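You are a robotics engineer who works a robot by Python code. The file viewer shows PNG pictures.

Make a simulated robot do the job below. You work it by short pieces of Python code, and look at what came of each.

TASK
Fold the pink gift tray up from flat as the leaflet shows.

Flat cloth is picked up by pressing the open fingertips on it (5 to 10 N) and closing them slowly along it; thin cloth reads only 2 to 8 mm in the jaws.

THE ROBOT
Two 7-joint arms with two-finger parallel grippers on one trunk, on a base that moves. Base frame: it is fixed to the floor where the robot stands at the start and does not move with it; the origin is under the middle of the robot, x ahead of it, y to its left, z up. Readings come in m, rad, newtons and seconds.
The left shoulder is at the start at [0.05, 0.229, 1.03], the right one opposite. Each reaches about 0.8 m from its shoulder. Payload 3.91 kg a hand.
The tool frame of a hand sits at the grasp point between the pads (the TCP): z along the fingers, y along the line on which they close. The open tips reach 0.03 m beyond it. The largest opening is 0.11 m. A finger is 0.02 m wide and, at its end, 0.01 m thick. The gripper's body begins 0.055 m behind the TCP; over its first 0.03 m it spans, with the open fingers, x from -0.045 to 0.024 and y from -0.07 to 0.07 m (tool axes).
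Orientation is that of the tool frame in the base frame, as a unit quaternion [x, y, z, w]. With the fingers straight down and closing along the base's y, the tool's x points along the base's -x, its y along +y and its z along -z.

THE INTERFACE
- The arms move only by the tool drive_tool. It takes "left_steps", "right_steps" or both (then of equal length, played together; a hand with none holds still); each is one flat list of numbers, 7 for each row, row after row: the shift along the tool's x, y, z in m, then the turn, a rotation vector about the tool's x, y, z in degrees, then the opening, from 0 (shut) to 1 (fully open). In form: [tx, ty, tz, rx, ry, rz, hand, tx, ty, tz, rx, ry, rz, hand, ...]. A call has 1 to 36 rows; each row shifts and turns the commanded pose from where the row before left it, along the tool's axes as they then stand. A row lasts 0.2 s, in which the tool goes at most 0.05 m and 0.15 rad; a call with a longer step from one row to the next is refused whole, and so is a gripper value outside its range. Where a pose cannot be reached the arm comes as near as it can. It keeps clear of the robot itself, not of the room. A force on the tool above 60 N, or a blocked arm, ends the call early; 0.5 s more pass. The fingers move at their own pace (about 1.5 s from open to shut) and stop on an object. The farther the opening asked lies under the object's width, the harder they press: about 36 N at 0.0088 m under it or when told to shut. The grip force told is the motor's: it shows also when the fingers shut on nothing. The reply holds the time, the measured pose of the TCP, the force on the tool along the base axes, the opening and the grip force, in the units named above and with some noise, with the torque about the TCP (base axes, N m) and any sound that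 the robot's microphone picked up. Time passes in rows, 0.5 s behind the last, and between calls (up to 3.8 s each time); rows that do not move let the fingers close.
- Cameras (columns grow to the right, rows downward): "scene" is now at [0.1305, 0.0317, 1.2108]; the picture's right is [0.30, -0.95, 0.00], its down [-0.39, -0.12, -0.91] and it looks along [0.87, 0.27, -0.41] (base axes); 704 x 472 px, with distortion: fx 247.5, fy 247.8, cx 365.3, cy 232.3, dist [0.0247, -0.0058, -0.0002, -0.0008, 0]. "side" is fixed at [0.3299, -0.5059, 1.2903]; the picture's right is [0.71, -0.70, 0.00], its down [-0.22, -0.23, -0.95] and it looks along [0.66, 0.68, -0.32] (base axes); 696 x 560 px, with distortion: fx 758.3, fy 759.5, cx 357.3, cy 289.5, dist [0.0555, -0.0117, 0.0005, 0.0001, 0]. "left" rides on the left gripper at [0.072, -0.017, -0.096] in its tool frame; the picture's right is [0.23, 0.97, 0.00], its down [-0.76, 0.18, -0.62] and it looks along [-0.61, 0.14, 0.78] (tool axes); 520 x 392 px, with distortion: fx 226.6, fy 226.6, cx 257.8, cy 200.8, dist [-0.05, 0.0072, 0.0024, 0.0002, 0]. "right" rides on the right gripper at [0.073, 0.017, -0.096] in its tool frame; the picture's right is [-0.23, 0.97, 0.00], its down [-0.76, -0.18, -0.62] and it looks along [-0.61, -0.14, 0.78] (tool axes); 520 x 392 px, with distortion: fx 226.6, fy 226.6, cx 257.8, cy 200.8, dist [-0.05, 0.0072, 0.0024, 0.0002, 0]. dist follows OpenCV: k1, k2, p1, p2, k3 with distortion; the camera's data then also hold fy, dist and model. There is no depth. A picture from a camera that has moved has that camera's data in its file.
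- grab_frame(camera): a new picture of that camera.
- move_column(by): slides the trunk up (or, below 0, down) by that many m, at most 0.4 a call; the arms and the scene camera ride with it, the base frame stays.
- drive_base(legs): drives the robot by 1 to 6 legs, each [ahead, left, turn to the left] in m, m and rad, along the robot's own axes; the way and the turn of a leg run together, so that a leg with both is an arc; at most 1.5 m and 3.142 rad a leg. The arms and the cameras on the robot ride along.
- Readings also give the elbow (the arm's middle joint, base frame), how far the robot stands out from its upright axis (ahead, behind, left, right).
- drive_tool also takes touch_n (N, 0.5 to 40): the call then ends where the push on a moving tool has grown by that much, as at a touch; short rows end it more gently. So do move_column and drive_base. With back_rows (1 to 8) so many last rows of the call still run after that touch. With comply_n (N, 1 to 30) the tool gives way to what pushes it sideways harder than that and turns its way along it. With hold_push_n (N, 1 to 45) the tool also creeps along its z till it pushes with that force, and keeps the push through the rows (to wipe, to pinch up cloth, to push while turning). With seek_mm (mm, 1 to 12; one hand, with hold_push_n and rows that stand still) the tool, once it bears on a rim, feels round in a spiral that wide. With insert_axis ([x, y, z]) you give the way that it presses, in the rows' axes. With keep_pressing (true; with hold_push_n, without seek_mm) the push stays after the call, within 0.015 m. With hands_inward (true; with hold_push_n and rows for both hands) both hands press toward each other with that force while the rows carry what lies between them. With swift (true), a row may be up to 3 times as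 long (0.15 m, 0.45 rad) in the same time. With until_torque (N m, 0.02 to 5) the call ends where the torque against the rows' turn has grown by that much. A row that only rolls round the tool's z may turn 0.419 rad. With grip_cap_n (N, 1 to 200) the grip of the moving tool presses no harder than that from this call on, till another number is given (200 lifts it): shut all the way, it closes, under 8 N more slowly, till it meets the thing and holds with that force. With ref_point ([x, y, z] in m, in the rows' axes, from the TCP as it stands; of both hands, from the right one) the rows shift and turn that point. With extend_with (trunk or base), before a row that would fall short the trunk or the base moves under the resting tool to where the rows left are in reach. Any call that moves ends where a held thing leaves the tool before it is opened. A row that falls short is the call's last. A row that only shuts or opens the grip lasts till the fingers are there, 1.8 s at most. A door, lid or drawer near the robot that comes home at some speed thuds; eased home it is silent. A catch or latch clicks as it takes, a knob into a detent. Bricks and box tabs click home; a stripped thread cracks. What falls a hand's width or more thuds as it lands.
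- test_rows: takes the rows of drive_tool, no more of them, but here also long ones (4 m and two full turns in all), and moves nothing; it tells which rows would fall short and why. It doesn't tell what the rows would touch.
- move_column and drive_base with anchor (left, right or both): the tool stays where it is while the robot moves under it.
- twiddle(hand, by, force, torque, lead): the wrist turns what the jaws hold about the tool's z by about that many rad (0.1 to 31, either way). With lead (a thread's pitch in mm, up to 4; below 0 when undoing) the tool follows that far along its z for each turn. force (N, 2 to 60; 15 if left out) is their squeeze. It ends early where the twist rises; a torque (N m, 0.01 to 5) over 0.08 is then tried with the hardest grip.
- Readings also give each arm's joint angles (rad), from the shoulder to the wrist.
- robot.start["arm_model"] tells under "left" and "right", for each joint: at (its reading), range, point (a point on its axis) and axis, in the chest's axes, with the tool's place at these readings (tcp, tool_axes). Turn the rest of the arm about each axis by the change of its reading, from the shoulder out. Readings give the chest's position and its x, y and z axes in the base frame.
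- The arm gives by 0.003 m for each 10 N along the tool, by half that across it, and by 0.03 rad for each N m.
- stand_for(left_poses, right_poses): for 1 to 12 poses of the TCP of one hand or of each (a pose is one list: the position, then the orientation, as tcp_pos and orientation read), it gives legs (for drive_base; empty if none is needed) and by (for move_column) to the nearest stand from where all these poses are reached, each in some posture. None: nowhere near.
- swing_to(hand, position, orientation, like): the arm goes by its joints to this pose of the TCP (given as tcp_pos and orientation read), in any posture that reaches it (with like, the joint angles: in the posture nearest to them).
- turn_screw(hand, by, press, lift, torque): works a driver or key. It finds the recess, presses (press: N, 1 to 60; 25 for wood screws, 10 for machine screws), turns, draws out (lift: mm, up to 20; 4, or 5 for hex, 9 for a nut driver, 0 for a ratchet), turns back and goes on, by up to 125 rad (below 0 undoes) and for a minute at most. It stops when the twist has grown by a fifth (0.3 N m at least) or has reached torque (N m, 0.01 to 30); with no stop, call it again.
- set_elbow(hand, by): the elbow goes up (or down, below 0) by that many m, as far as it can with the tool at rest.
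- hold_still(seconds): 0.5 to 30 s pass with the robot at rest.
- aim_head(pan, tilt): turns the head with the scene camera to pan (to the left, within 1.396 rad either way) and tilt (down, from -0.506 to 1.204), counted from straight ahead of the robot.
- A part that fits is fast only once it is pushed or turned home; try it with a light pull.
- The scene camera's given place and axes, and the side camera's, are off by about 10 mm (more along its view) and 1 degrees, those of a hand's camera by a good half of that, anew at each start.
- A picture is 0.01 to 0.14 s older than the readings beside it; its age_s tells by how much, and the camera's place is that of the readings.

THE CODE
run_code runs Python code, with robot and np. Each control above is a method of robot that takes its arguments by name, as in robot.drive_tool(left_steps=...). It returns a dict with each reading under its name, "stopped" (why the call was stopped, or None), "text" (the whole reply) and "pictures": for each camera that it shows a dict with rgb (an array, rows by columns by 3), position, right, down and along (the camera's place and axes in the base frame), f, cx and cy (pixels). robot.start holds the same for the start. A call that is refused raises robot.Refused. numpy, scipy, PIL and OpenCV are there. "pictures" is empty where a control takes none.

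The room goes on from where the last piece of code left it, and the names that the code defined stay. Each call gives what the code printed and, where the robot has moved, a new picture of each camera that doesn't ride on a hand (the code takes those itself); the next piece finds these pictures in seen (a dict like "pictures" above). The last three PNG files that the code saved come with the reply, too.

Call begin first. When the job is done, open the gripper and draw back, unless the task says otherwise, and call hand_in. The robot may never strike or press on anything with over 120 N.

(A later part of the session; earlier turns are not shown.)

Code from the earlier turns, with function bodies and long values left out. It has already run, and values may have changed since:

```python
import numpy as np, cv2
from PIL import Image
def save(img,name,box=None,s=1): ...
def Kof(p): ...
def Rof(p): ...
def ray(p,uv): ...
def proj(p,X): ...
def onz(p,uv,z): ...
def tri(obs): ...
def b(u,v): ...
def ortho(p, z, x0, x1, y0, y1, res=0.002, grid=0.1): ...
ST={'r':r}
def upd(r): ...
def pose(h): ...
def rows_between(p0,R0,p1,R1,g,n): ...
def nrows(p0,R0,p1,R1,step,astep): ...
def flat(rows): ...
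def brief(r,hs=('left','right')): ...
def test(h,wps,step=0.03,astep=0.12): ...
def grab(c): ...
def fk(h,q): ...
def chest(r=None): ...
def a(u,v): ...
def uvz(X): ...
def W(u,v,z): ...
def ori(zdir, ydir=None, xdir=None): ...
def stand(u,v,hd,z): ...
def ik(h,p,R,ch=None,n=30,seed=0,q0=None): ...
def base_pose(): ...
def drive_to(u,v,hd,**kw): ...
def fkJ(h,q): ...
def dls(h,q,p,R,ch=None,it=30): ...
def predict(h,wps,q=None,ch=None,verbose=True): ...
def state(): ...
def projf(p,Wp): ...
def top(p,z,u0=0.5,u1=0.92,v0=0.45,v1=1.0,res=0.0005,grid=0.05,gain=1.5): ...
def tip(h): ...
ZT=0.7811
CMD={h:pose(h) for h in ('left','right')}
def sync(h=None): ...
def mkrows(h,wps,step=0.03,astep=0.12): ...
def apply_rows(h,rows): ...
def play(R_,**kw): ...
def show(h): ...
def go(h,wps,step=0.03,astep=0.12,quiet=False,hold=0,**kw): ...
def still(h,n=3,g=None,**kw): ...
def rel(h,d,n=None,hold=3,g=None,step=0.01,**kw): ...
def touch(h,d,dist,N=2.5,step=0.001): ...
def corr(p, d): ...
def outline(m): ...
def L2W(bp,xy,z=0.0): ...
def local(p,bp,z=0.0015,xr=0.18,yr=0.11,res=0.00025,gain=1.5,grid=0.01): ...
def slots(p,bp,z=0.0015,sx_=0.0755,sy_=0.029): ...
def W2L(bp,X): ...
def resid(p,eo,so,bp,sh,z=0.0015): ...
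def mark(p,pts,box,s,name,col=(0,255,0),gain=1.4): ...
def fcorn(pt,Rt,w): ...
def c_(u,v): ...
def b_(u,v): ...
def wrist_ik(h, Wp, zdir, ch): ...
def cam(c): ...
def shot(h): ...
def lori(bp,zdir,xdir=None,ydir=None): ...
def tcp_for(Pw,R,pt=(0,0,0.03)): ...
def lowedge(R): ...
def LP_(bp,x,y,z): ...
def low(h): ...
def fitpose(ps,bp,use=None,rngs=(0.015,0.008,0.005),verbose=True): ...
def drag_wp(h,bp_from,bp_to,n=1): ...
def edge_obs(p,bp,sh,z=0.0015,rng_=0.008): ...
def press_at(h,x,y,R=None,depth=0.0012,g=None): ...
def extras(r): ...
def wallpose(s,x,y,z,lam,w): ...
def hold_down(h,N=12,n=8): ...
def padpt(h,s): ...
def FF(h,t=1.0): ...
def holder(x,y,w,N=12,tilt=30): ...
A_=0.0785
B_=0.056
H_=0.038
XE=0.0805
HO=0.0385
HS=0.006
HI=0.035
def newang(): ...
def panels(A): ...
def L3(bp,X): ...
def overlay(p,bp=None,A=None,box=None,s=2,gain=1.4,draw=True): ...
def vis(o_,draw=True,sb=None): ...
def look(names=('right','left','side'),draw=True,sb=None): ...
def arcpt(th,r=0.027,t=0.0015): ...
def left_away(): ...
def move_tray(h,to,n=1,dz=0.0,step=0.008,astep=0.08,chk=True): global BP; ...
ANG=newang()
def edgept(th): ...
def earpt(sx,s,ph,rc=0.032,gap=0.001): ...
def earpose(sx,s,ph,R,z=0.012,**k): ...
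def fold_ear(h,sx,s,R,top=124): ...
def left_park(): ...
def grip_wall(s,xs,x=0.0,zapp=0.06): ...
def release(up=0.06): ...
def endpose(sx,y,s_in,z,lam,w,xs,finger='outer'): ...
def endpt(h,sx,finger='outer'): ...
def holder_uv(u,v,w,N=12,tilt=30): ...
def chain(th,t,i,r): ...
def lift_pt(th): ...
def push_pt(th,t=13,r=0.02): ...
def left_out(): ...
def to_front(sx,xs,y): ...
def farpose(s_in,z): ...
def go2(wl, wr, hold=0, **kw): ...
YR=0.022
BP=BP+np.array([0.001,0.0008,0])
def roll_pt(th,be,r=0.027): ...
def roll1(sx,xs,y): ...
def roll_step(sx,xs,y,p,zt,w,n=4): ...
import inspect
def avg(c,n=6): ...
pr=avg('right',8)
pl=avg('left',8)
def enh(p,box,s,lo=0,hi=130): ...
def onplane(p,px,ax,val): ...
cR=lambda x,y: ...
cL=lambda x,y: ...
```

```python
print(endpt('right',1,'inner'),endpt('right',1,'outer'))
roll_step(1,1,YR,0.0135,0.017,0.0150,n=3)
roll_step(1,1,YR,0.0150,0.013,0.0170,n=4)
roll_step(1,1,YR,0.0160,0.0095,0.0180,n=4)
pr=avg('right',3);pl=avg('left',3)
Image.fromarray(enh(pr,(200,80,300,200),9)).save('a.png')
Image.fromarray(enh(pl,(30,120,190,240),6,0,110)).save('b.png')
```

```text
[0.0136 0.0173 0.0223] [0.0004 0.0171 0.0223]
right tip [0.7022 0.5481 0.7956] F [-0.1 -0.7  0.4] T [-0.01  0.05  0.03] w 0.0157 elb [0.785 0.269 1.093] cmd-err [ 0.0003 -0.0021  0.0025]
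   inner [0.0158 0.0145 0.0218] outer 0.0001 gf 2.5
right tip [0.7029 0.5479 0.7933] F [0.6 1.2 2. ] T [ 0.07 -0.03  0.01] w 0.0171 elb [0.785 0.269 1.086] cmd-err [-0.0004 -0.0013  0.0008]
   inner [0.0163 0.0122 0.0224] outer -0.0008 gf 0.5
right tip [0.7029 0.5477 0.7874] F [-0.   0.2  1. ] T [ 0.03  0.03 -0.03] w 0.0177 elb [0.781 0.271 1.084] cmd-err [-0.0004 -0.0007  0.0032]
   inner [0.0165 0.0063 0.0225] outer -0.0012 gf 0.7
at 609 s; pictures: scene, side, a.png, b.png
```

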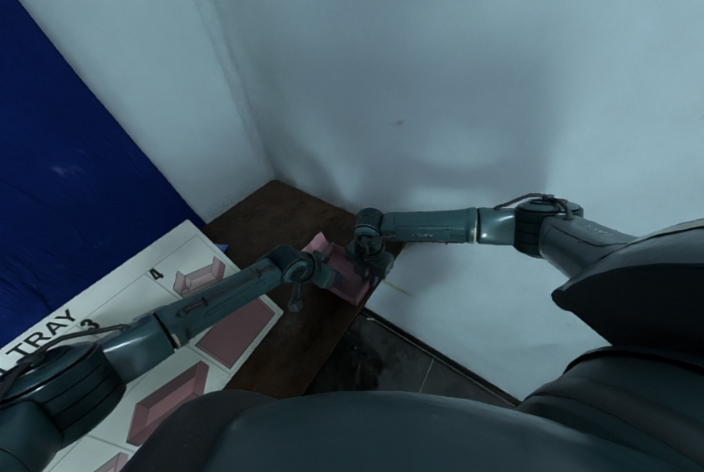

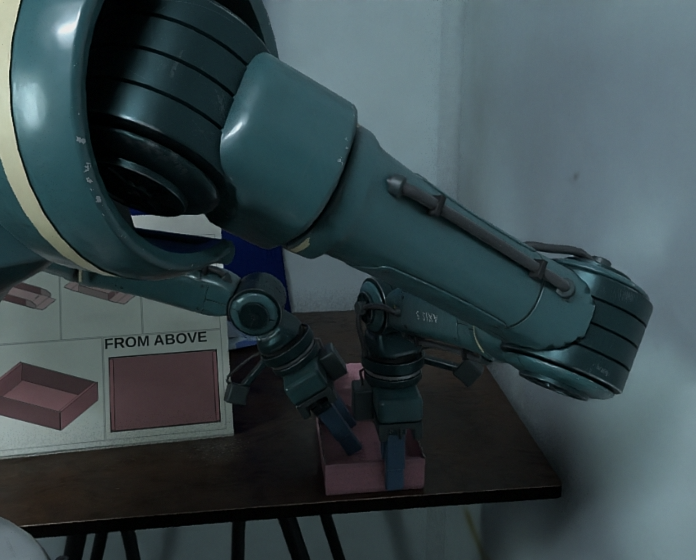

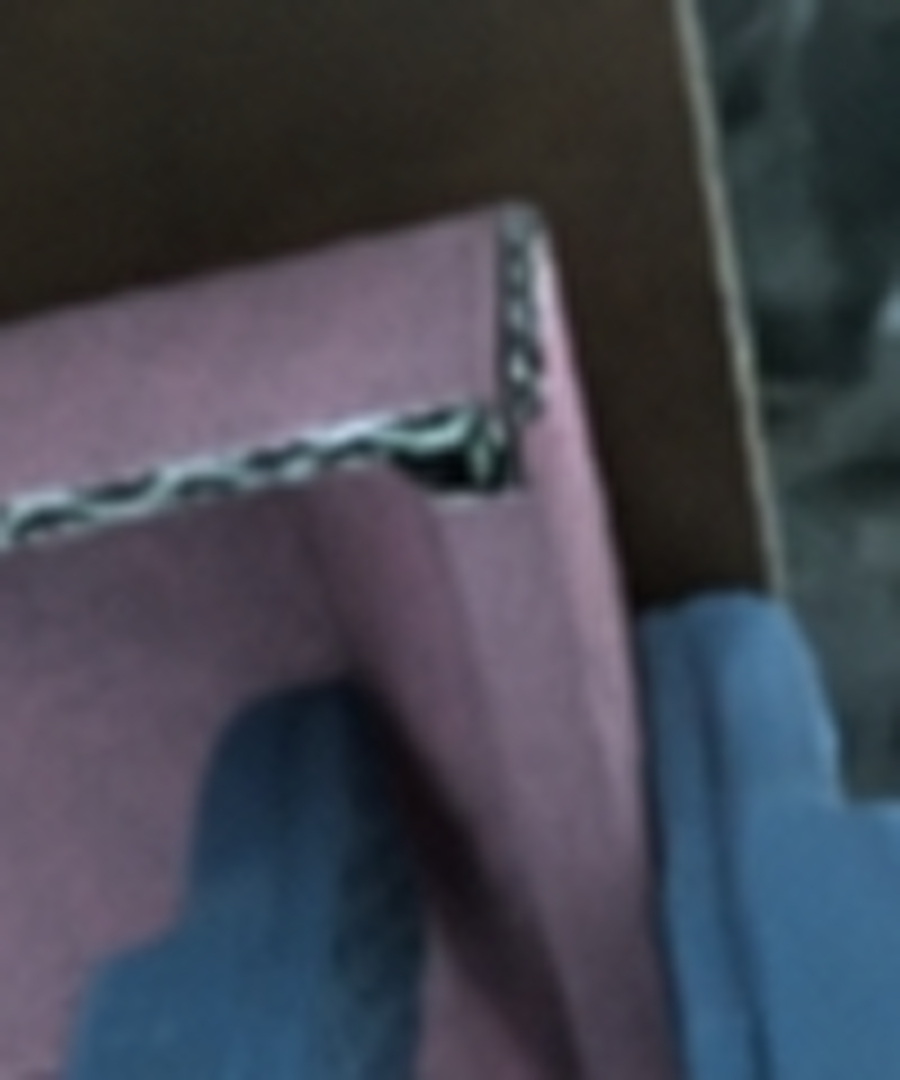

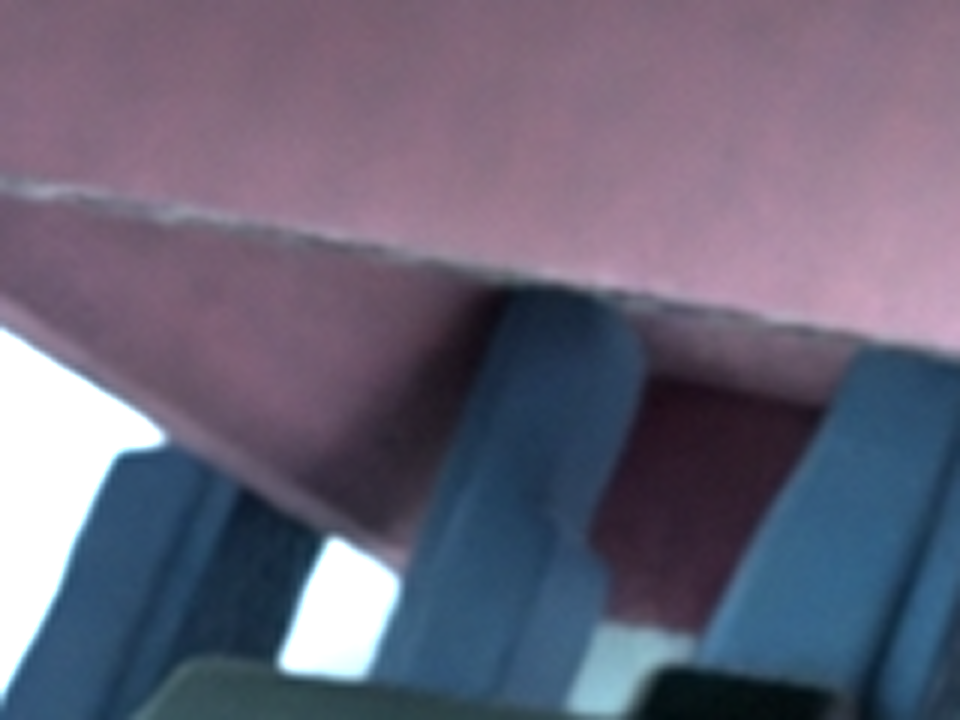

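```python
still('right',1,grip_cap_n=22)
roll_step(1,1,YR,0.0115,0.0095,0.0130,n=5)
roll_step(1,1,YR,0.0075,0.0095,0.0090,n=5)
pr=avg('right',3);pl=avg('left',3)
Image.fromarray(enh(pr,(200,80,300,200),9)).save('a.png')
Image.fromarray(enh(pl,(30,120,190,240),6,0,110)).save('b.png')
```

```text
right tip [0.7023 0.5473 0.7887] F [0.9 2.7 1.4] T [ 0.17 -0.02 -0.02] w 0.0147 elb [0.784 0.267 1.087] cmd-err [ 0.0002 -0.0021  0.0019]
   inner [0.0145 0.0076 0.0219] outer -0.0002 gf 6.6
right tip [0.7022 0.5455 0.7879] F [0.8 1.4 1.2] T [ 0.21 -0.    0.01] w 0.0113 elb [0.783 0.269 1.088] cmd-err [ 0.0003 -0.0023  0.0027]
   inner [0.0111 0.0068 0.0219] outer -0.0002 gf 7.7
at 614 s; pictures: scene, side, a.png, b.png
```

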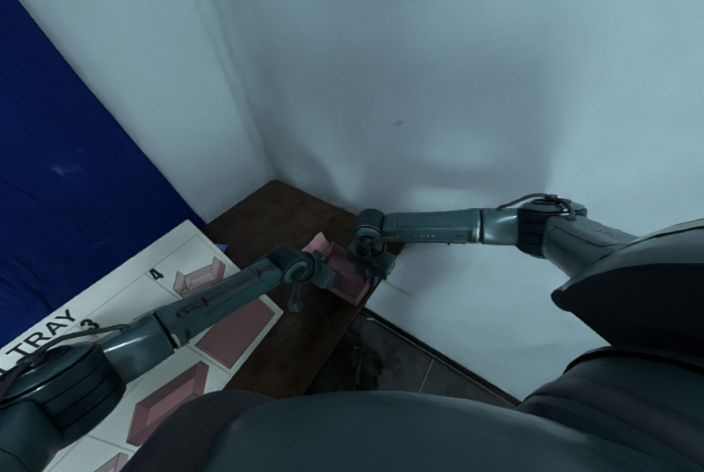

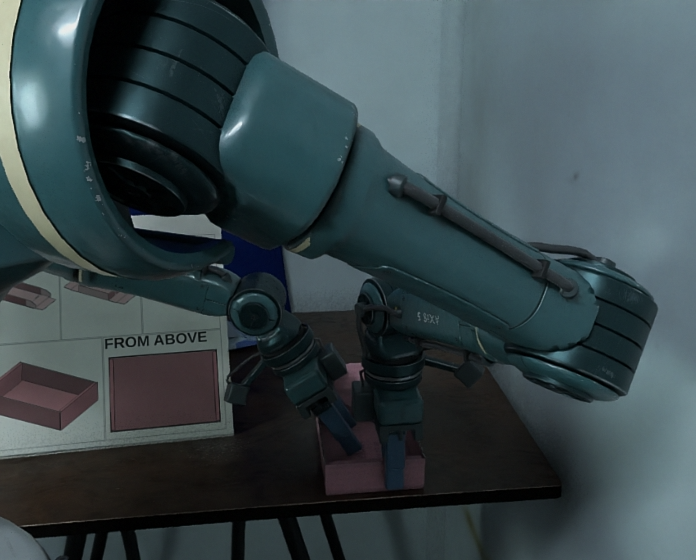

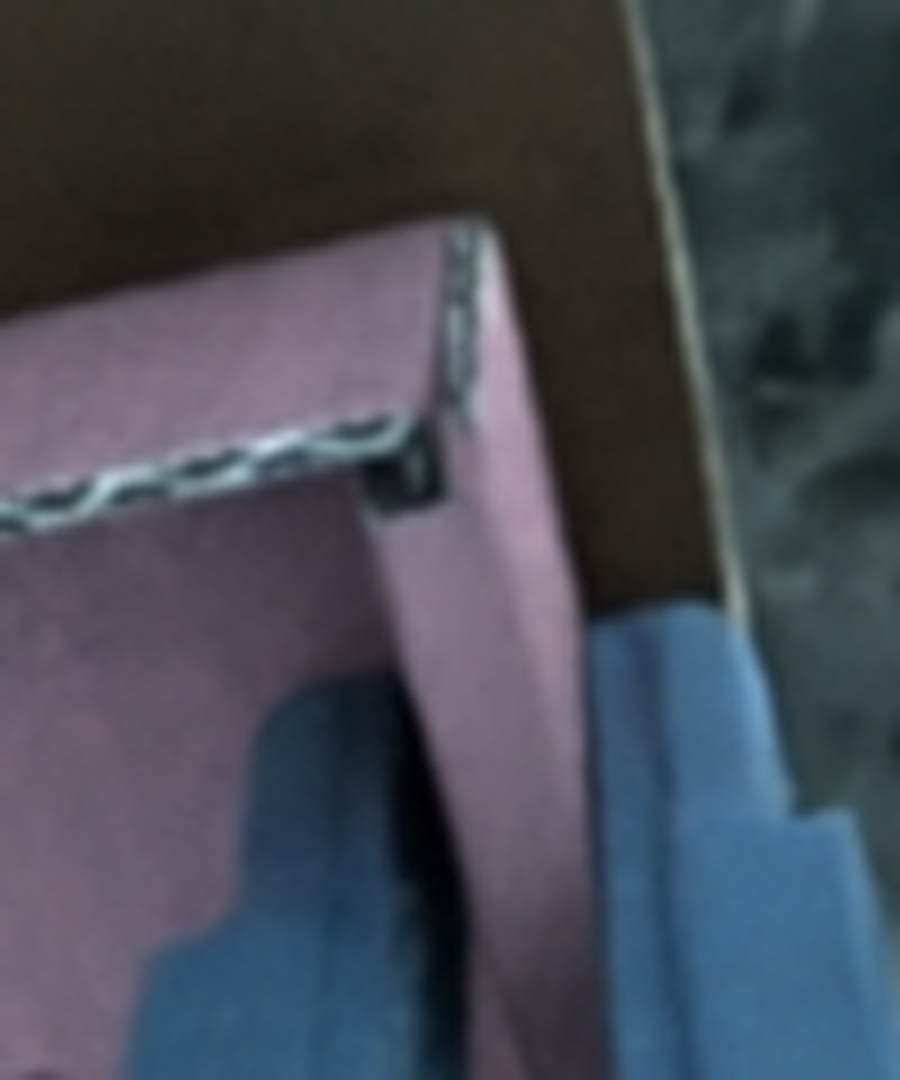

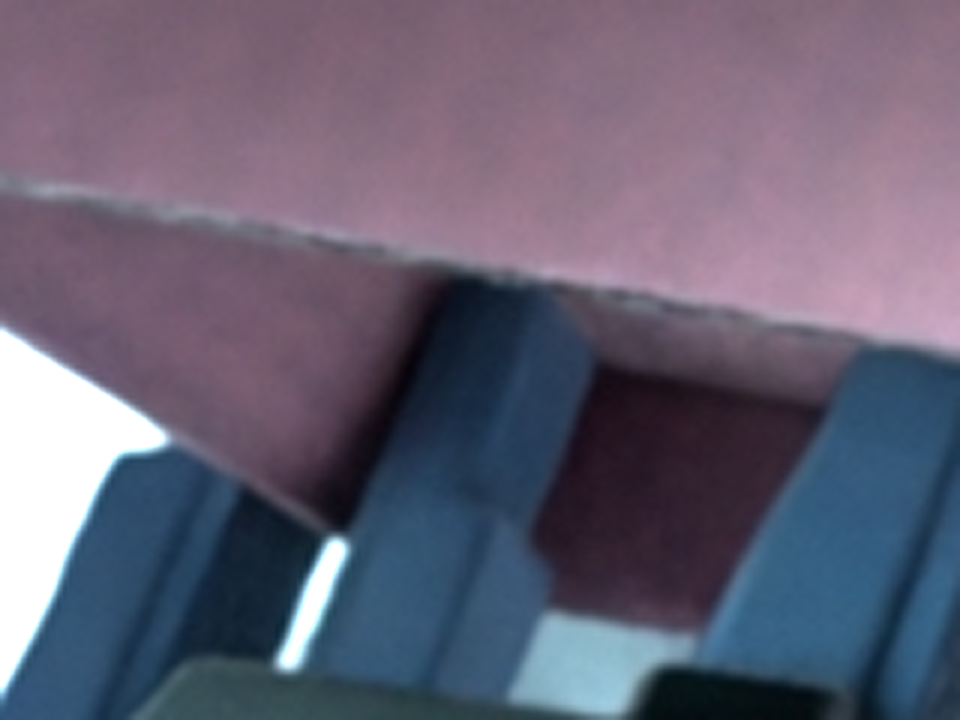

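```python
roll_step(1,1,YR,0.0040,0.0095,0.0050,n=5)
pr=avg('right',3);pl=avg('left',3)
Image.fromarray(enh(pr,(200,80,300,200),9)).save('a.png')
Image.fromarray(enh(pl,(30,120,190,240),6,0,110)).save('b.png')
```

```text
right tip [0.7026 0.5438 0.7883] F [ 0.3 -0.4  3.2] T [ 0.06 -0.    0.02] w 0.007 elb [0.783 0.269 1.088] cmd-err [-0.0002 -0.0023  0.0023]
   inner [0.0072 0.0072 0.0223] outer 0.0002 gf 6.5
at 616 s; pictures: scene, side, a.png, b.png
```

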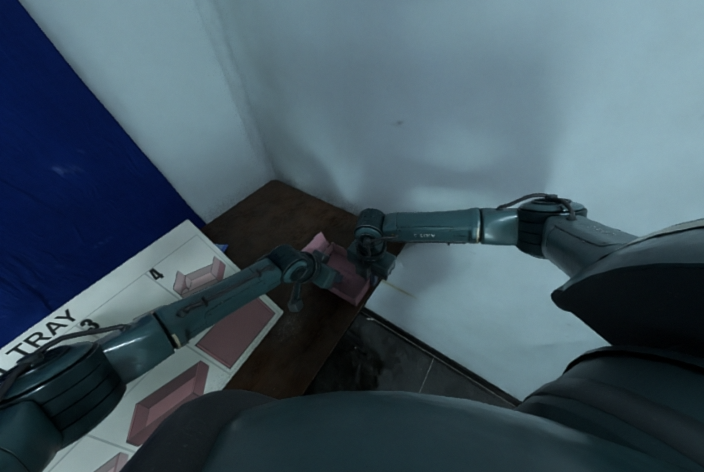

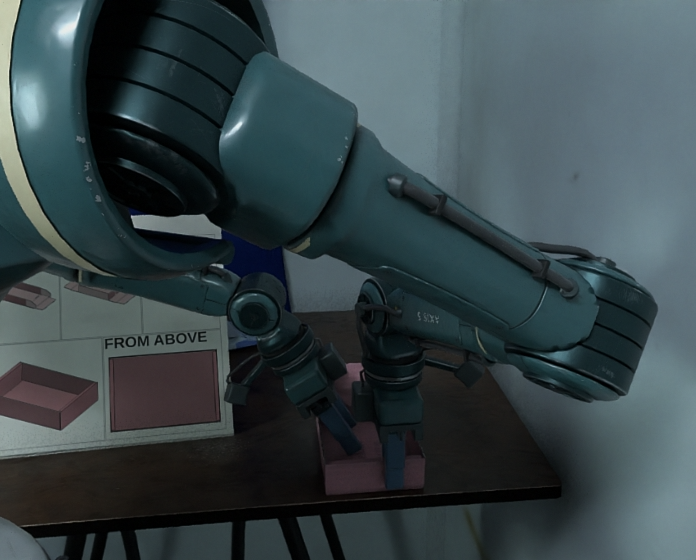

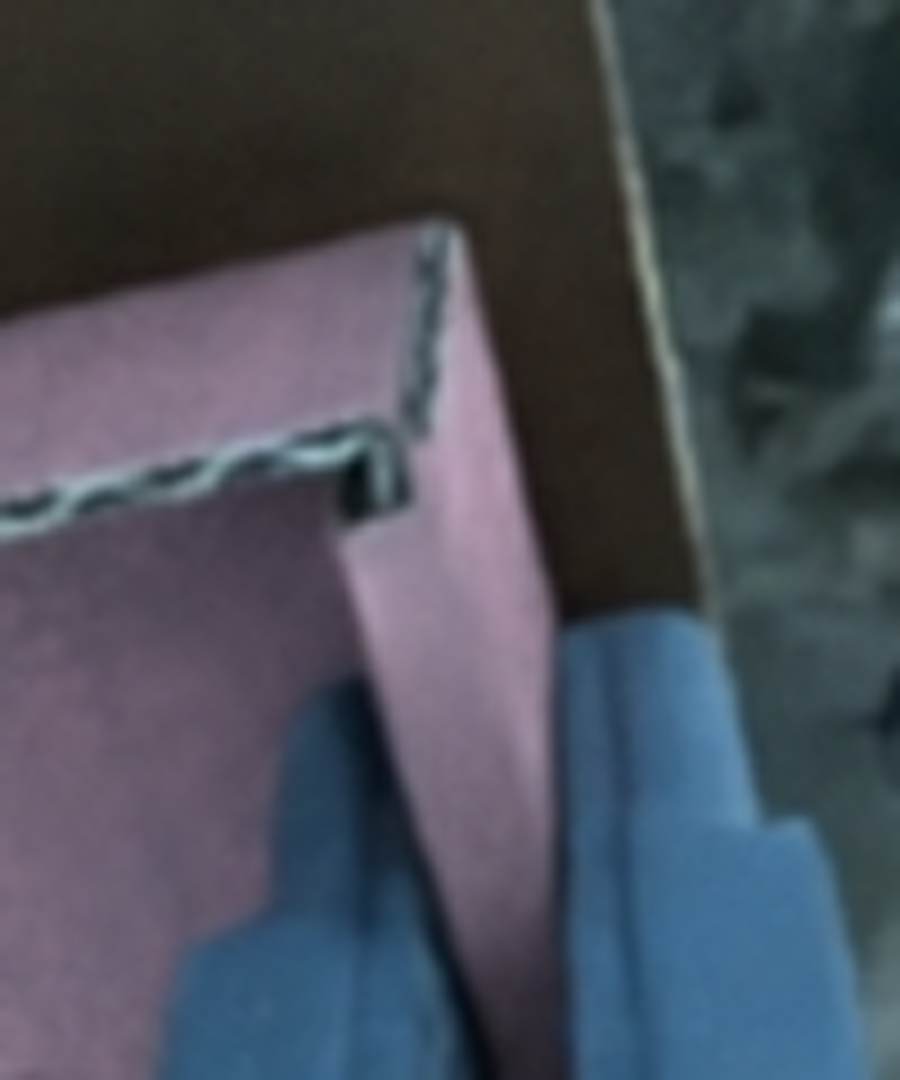

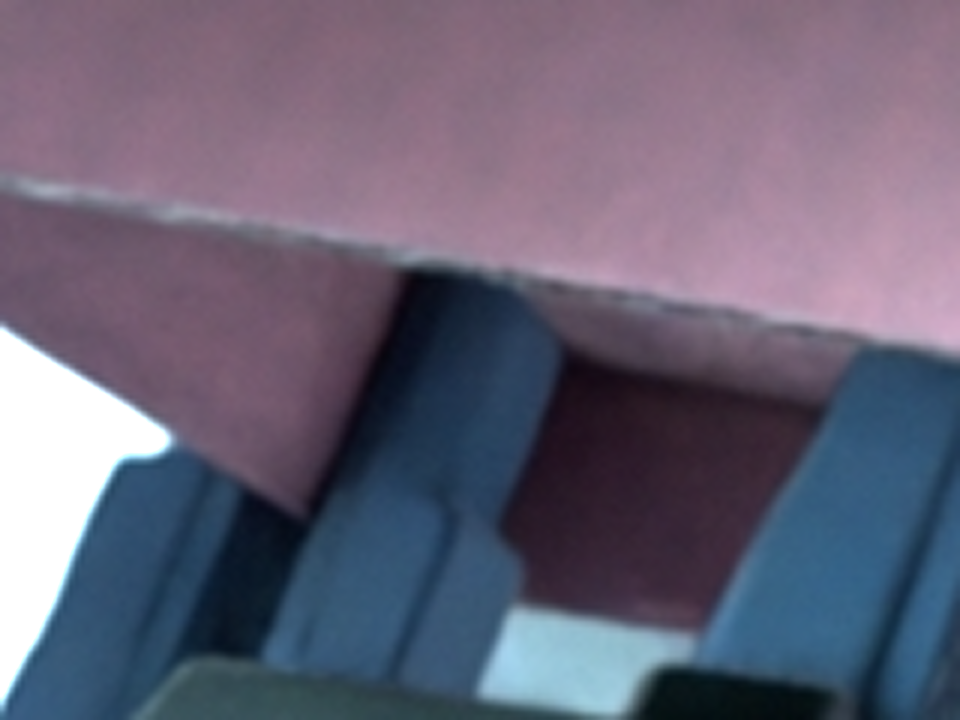

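```python
roll_step(1,1,YR,0.0012,0.0095,0.0015,n=4)
print(ST['r']['text'][-600:])
pr=avg('right',3);pl=avg('left',3)
Image.fromarray(enh(pr,(200,80,300,200),9)).save('a.png')
Image.fromarray(enh(pl,(30,120,190,240),6,0,110)).save('b.png')
```

```text
right tip [0.7025 0.5423 0.7872] F [1.1 2.7 0.6] T [ 0.06 -0.14 -0.04] w 0.0059 elb [0.786 0.265 1.087] cmd-err [ 0.0001 -0.0018  0.0034]
   inner [0.0052 0.0061 0.0222] outer -0.0007 gf 20.7
t_mean force: [2.76, 1.21, 0.59]
right_ft_torque: [-0.04, -0.15, -0.04]
right_grip_width: 0.0059
right_grasp_force: 20.7
right_joint angles: [0.84, 0.71, -1.342, 1.623, -2.138, 1.342, 1.927]
right_elbow: [0.7878, -0.2613, 1.0868]
right joints allow a turn about the tool's z of: [1.571, -5.061]
trunk travel left (down, up): [-0.469, 0.034]
robot x, y, heading: [0.4192, 0.0445, 0.362]
stands out: [0.536, 0.295, 0.295, 0.484]
chest position: [0.4161, 0.0454, 1.2494]
chest axes: [[0.9363, 0.3512, 0.001], [-0.3512, 0.9363, -0.0004], [-0.0011, 0.0, 1.0]]
head pan, tilt: [-0.45, 0.85]
stops so far: 1
at 618 s; pictures: scene, side, a.png, b.png
```

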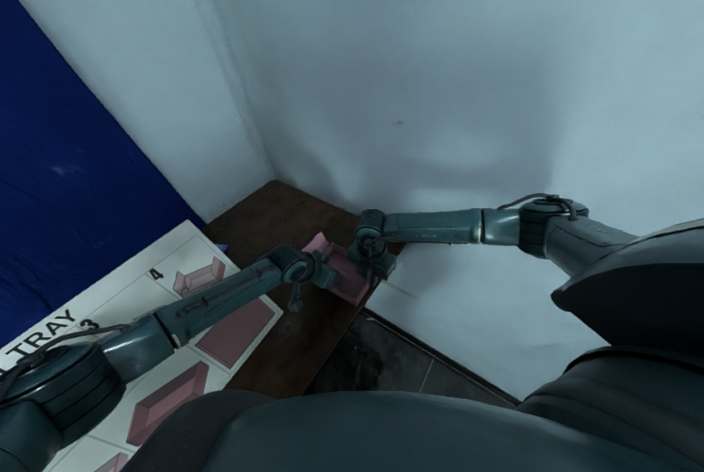

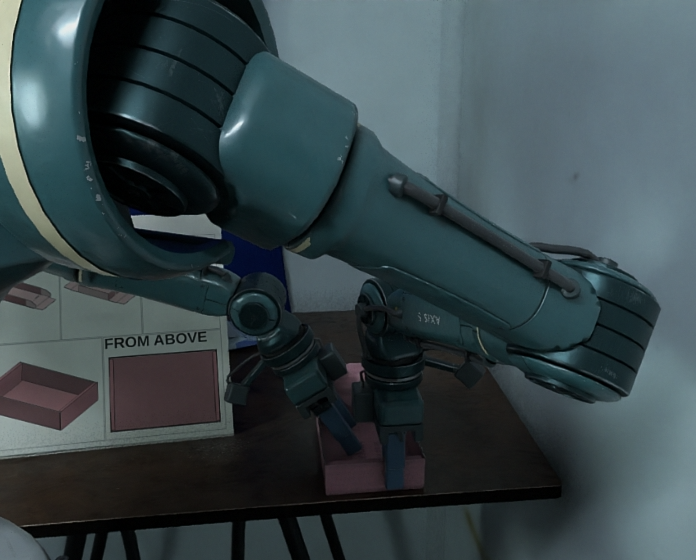

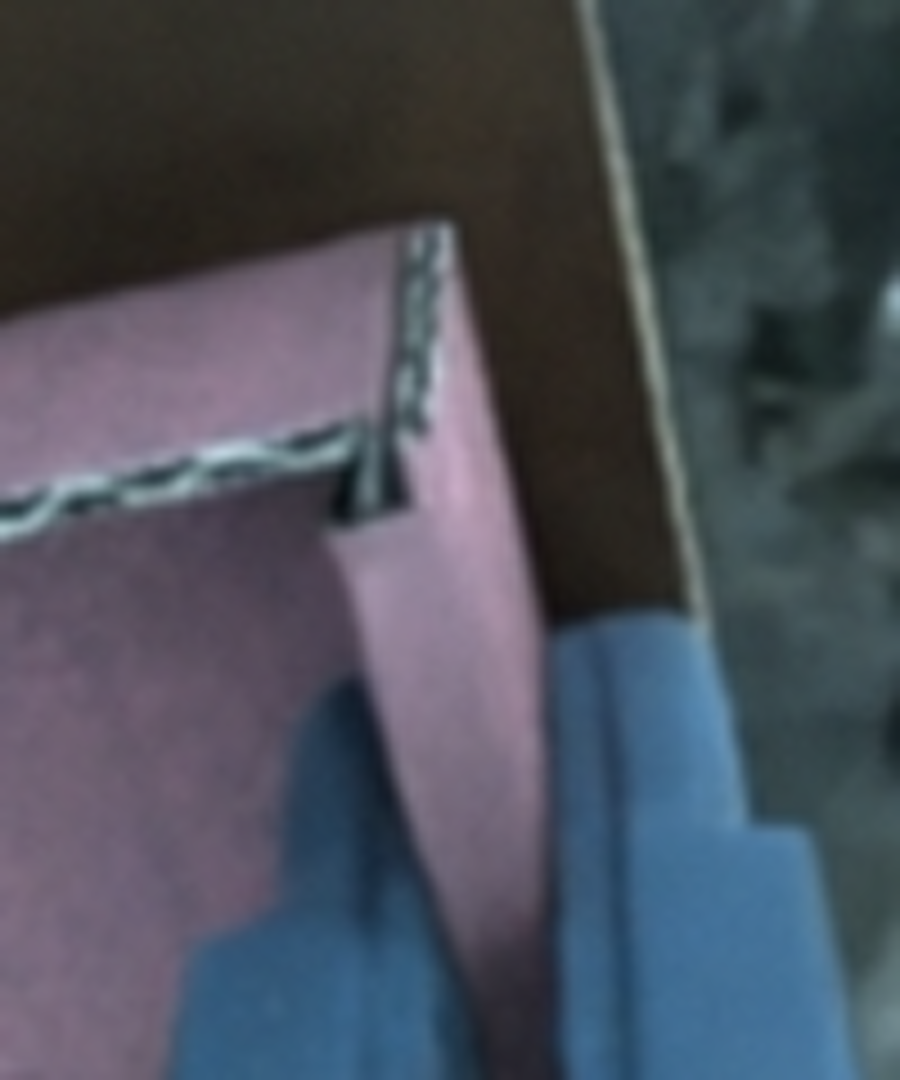

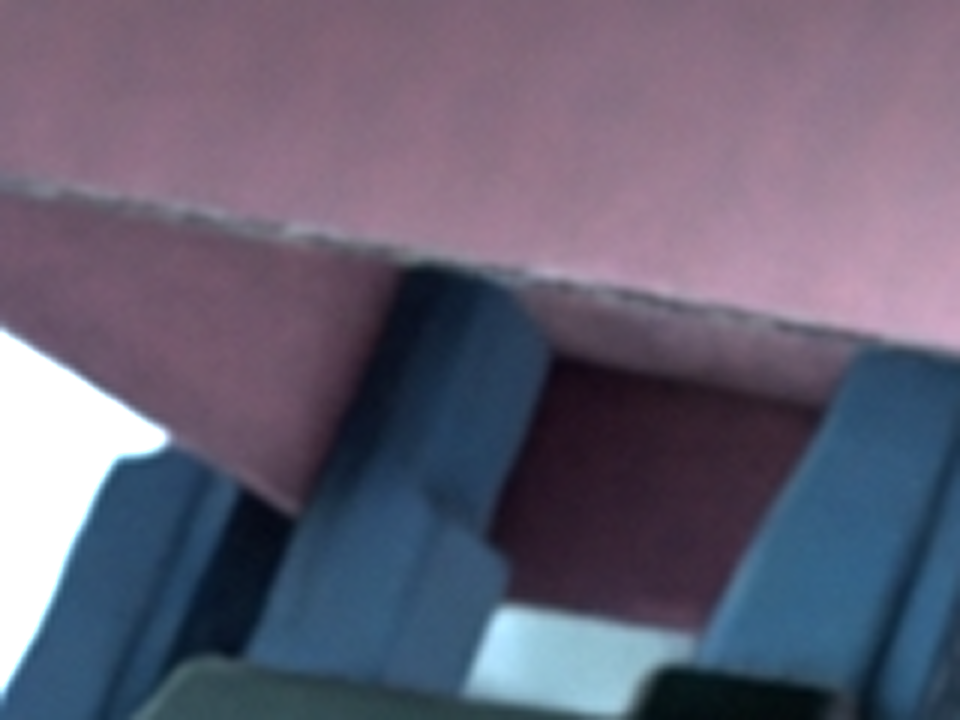

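```python
print(ST['r']['text']);print(list(ST['r'].keys()))
roll_step(1,1,YR,0.0050,0.0095,0.0090,n=4)
roll_step(1,1,YR,0.0090,0.0095,0.0150,n=4)
pr=avg('right',3);pl=avg('left',3)
Image.fromarray(enh(pr,(200,80,300,200),9)).save('a.png')
Image.fromarray(enh(pl,(30,120,190,240),6,0,110)).save('b.png')
```

```text
t: 617.8
left_tcp_pos: [0.9132, 0.1258, 0.813]
left_orientation: [0.308, 0.914, -0.084, 0.25]
left_contact_force: [-2.1, 0.8, 13.7]
left_mean force: [-1.7, 0.96, 13.74]
left_still pressing with: 14
left_ft_torque: [-0.04, 0.0, -0.01]
left_grip_width: 0.0494
left_grasp_force: 0.0
left_joint angles: [0.969, 0.077, -1.581, 1.127, 0.942, -0.75, 0.178]
left_elbow: [0.624, 0.3716, 1.0703]
right_tcp_pos: [0.8872, 0.0105, 0.8172]
right_orientation: [0.947, -0.321, 0.004, 0.001]
right_contact_force: [2.5, 1.5, 0.6]
right_mean force: [2.76, 1.21, 0.59]
right_ft_torque: [-0.04, -0.15, -0.04]
right_grip_width: 0.0059
right_grasp_force: 20.7
right_joint angles: [0.84, 0.71, -1.342, 1.623, -2.138, 1.342, 1.927]
right_elbow: [0.7878, -0.2613, 1.0868]
right joints allow a turn about the tool's z of: [1.571, -5.061]
trunk travel left (down, up): [-0.469, 0.034]
robot x, y, heading: [0.4192, 0.0445, 0.362]
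stands out: [0.536, 0.295, 0.295, 0.484]
chest position: [0.4161, 0.0454, 1.2494]
chest axes: [[0.9363, 0.3512, 0.001], [-0.3512, 0.9363, -0.0004], [-0.0011, 0.0, 1.0]]
head pan, tilt: [-0.45, 0.85]
stops so far: 1
['stopped', 'text', 't', 'left_tcp_pos', 'left_orientation', 'left_contact_force', 'left_mean force', 'left_still pressing with', 'left_ft_torque', 'left_grip_width', 'left_grasp_force', 'left_joint angles', 'left_elbow', 'right_tcp_pos', 'right_orientation', 'right_contact_force', 'right_mean force', 'right_ft_torque', 'right_grip_width', 'right_grasp_force', 'right_joint angles', 'right_elbow', "right joints allow a turn about the tool's z of", 'trunk travel left (down, up)', 'robot x, y, heading', 'stands out', 'chest position', 'chest axes', 'head pan, tilt', 'stops so far', 'pictures']
right tip [0.7024 0.5419 0.7884] F [-0.7  0.6 -0.4] T [-0.02  0.01 -0.01] w 0.0097 elb [0.784 0.262 1.086] cmd-err [-0.0001 -0.0013  0.0022]
   inner [0.0066 0.0073 0.0221] outer -0.0031 gf 0.4
right tip [0.7012 0.5417 0.7872] F [-0.8 -0.1 -0.2] T [-0.04 -0.    0.  ] w 0.0149 elb [0.785 0.261 1.084] cmd-err [ 0.0012 -0.0001  0.0034]
   inner [0.009  0.0061 0.0209] outer -0.0059 gf 0.0
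at 622 s; pictures: scene, side, a.png, b.png
```

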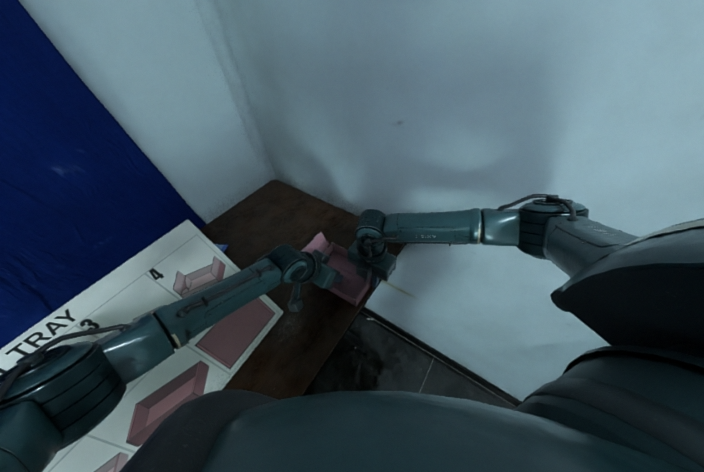

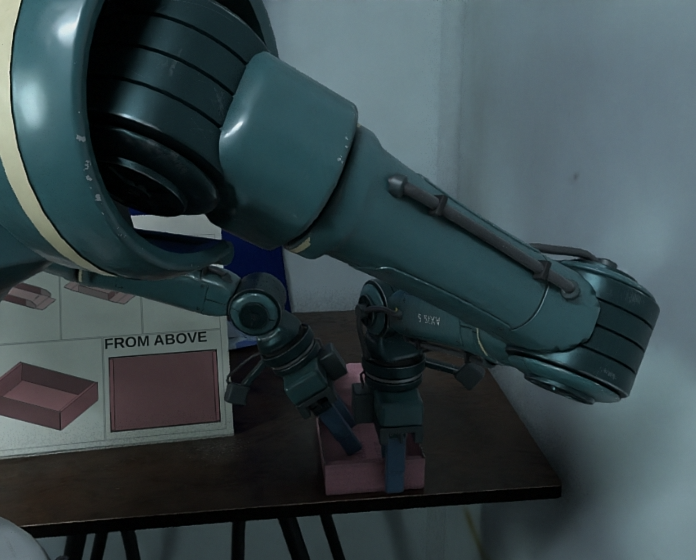

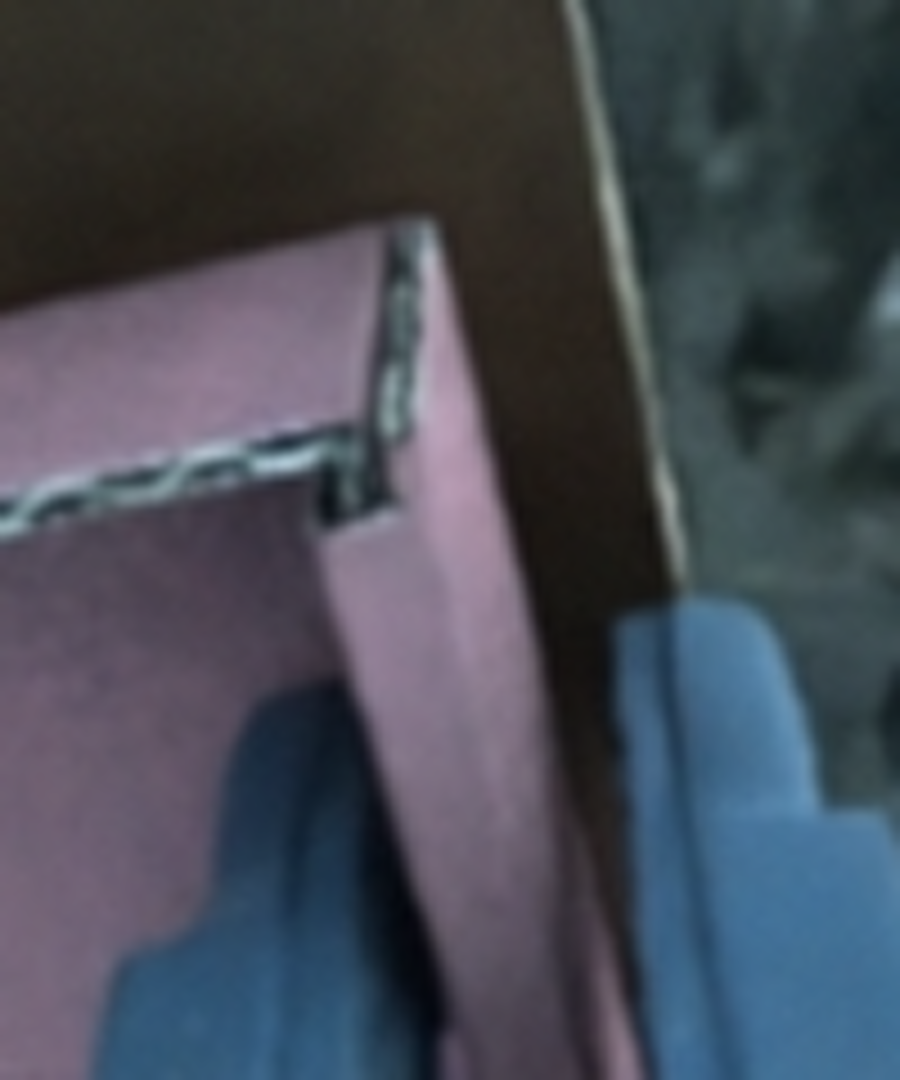

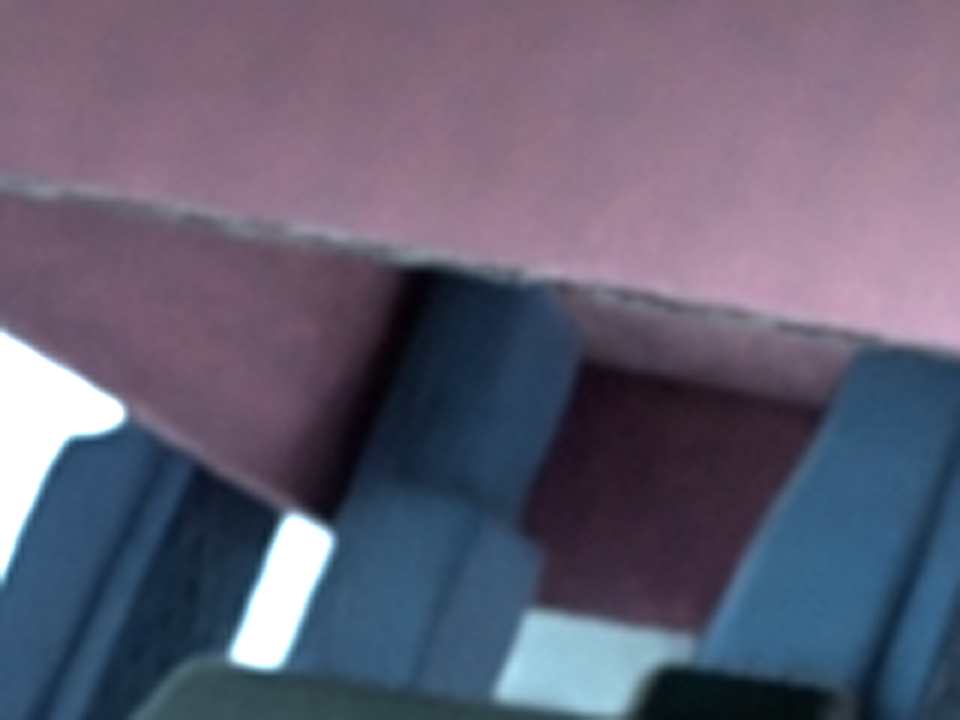

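```python
go('right',[endpose(1,YR,0.013,0.0105,0,0.022,1,'inner')+(3,),endpose(1,YR,0.013,0.065,0,0.022,1,'inner')],step=0.012,hold=3)
pr=avg('right',4);pl=avg('left',4)
Image.fromarray(enh(pr,(100,60,330,260),4)).save('a.png')
Image.fromarray(enh(pl,(0,60,240,260),4,0,110)).save('b.png')
```

```text
right tip [0.7024 0.5447 0.8431] F [-0.   0.9  0.3] T [ 0.    0.01 -0.04] w 0.0219 elb [0.798 0.261 1.111] cmd-err [-0.     -0.0025  0.003 ]
at 624 s; pictures: scene, side, a.png, b.png
```

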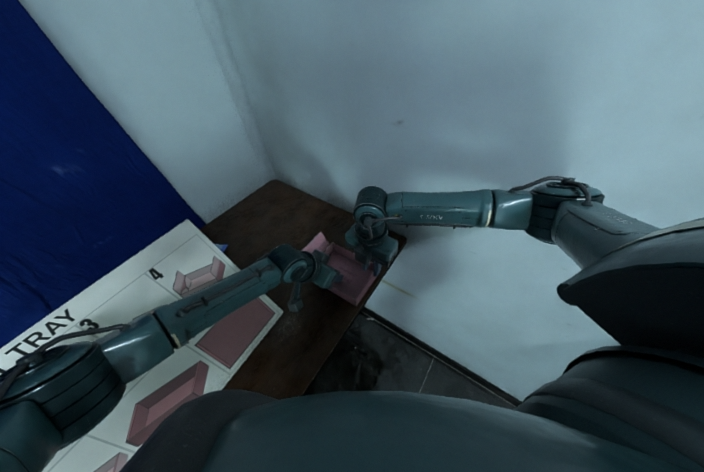

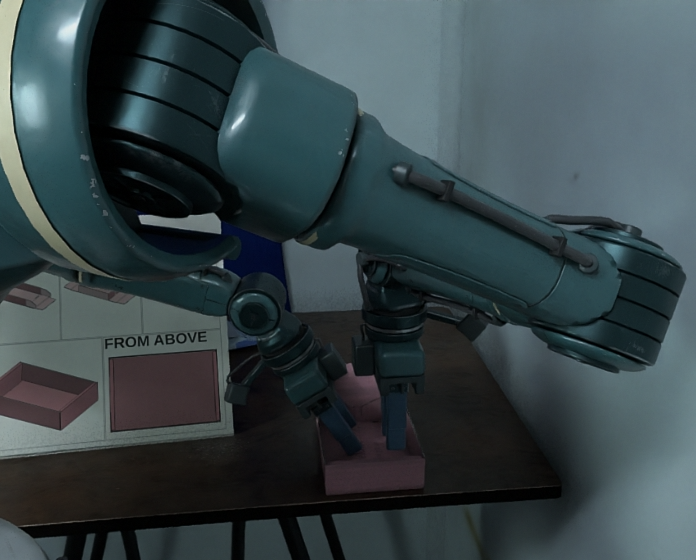

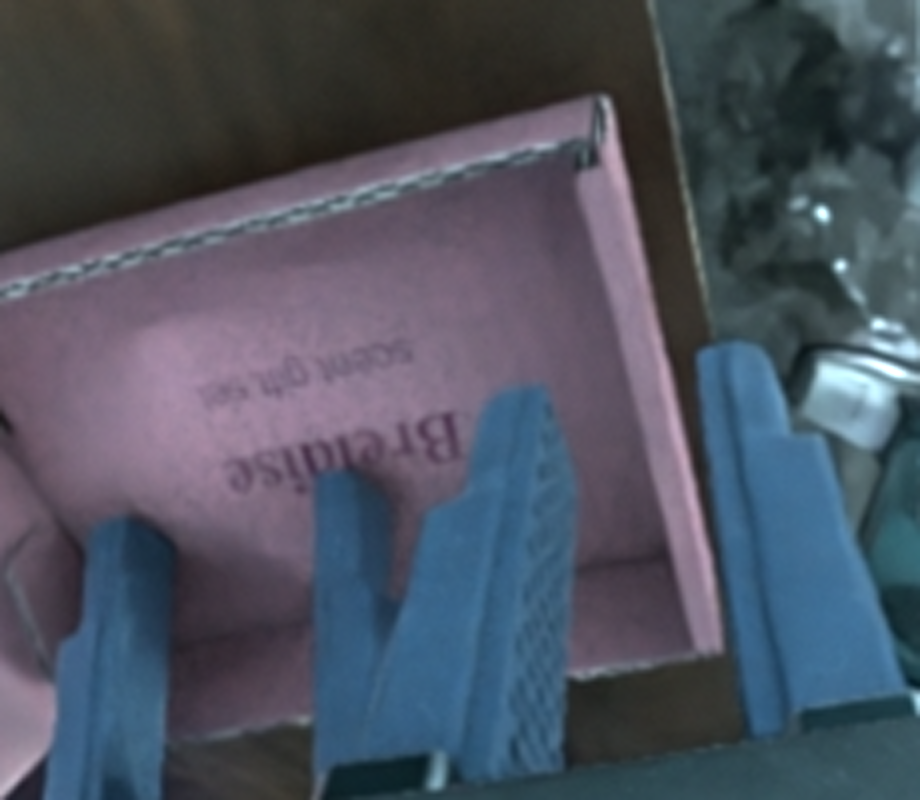

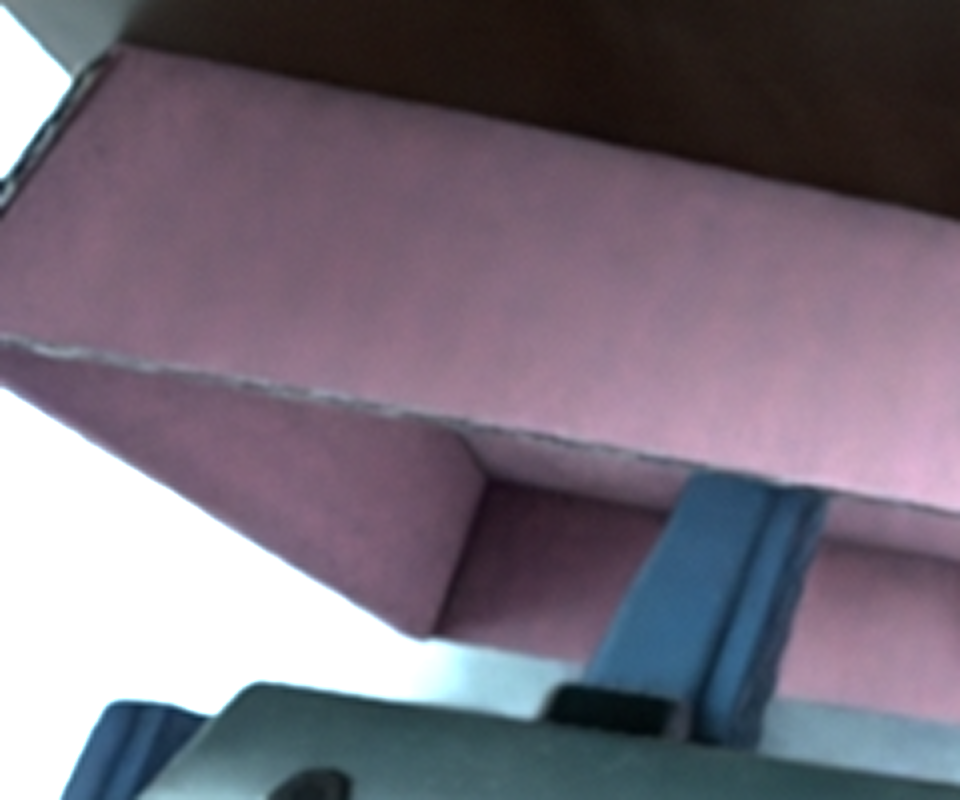

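```python
left_out()
show('left')
```

```text
left tip [0.4796 0.5846 0.9941] F [-0.8 -0.1  0.7] T [-0.03  0.03 -0.06] w 0.0494 elb [0.169 0.75  1.169] cmd-err [-0.001   0.0005 -0.0028]
left tip [0.4796 0.5846 0.9941] F [-0.8 -0.1  0.7] T [-0.03  0.03 -0.06] w 0.0494 elb [0.169 0.75  1.169] cmd-err [-0.001   0.0005 -0.0028]
at 629 s; pictures: scene, side
```

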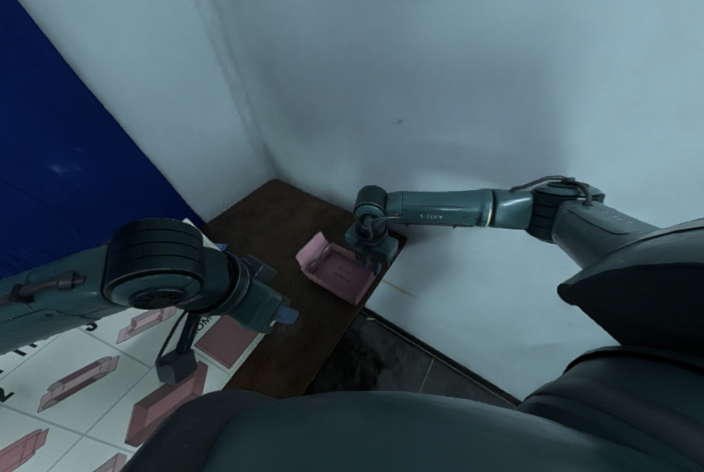

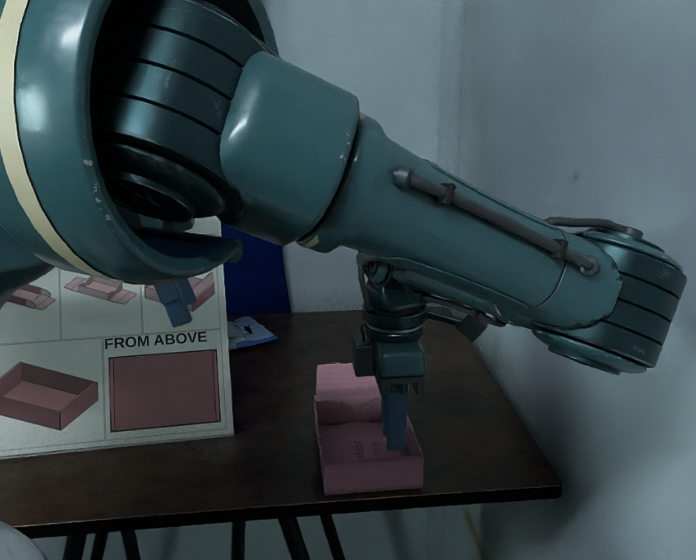

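```python
R=ori((0,0,-1),xdir=(0,1,0))
wp=[(CMD['right'][0]+W(0,0,0.02),None,0.7),(tcp_for(W(0.690,0.570,ZT+0.085),R),R,0.9),(tcp_for(W(0.690,0.570,ZT+0.052),R),R,0.9)]
predict('right',wp)
go('right',wp,hold=3)
pr=avg('right',6)
Image.fromarray(enh(pr,(100,60,420,280),3.2,0,160)).save('a.png')
save(overlay(pr,box=(100,60,420,280),s=3),'b.png')
```

```text
right q [ 1.06  0.68 -1.5   1.65 -1.99  1.36  0.43] elbow [0.796 0.298 1.125] wrist [0.69  0.57  1.053] max u 0.803 err 0.0001
right tip [0.6919 0.5714 0.8315] F [0.2 0.2 0.4] T [-0.    0.02 -0.01] w 0.0987 elb [0.793 0.301 1.121] cmd-err [-0.0018 -0.0015  0.0016]
at 634 s; pictures: scene, side, a.png, b.png
```

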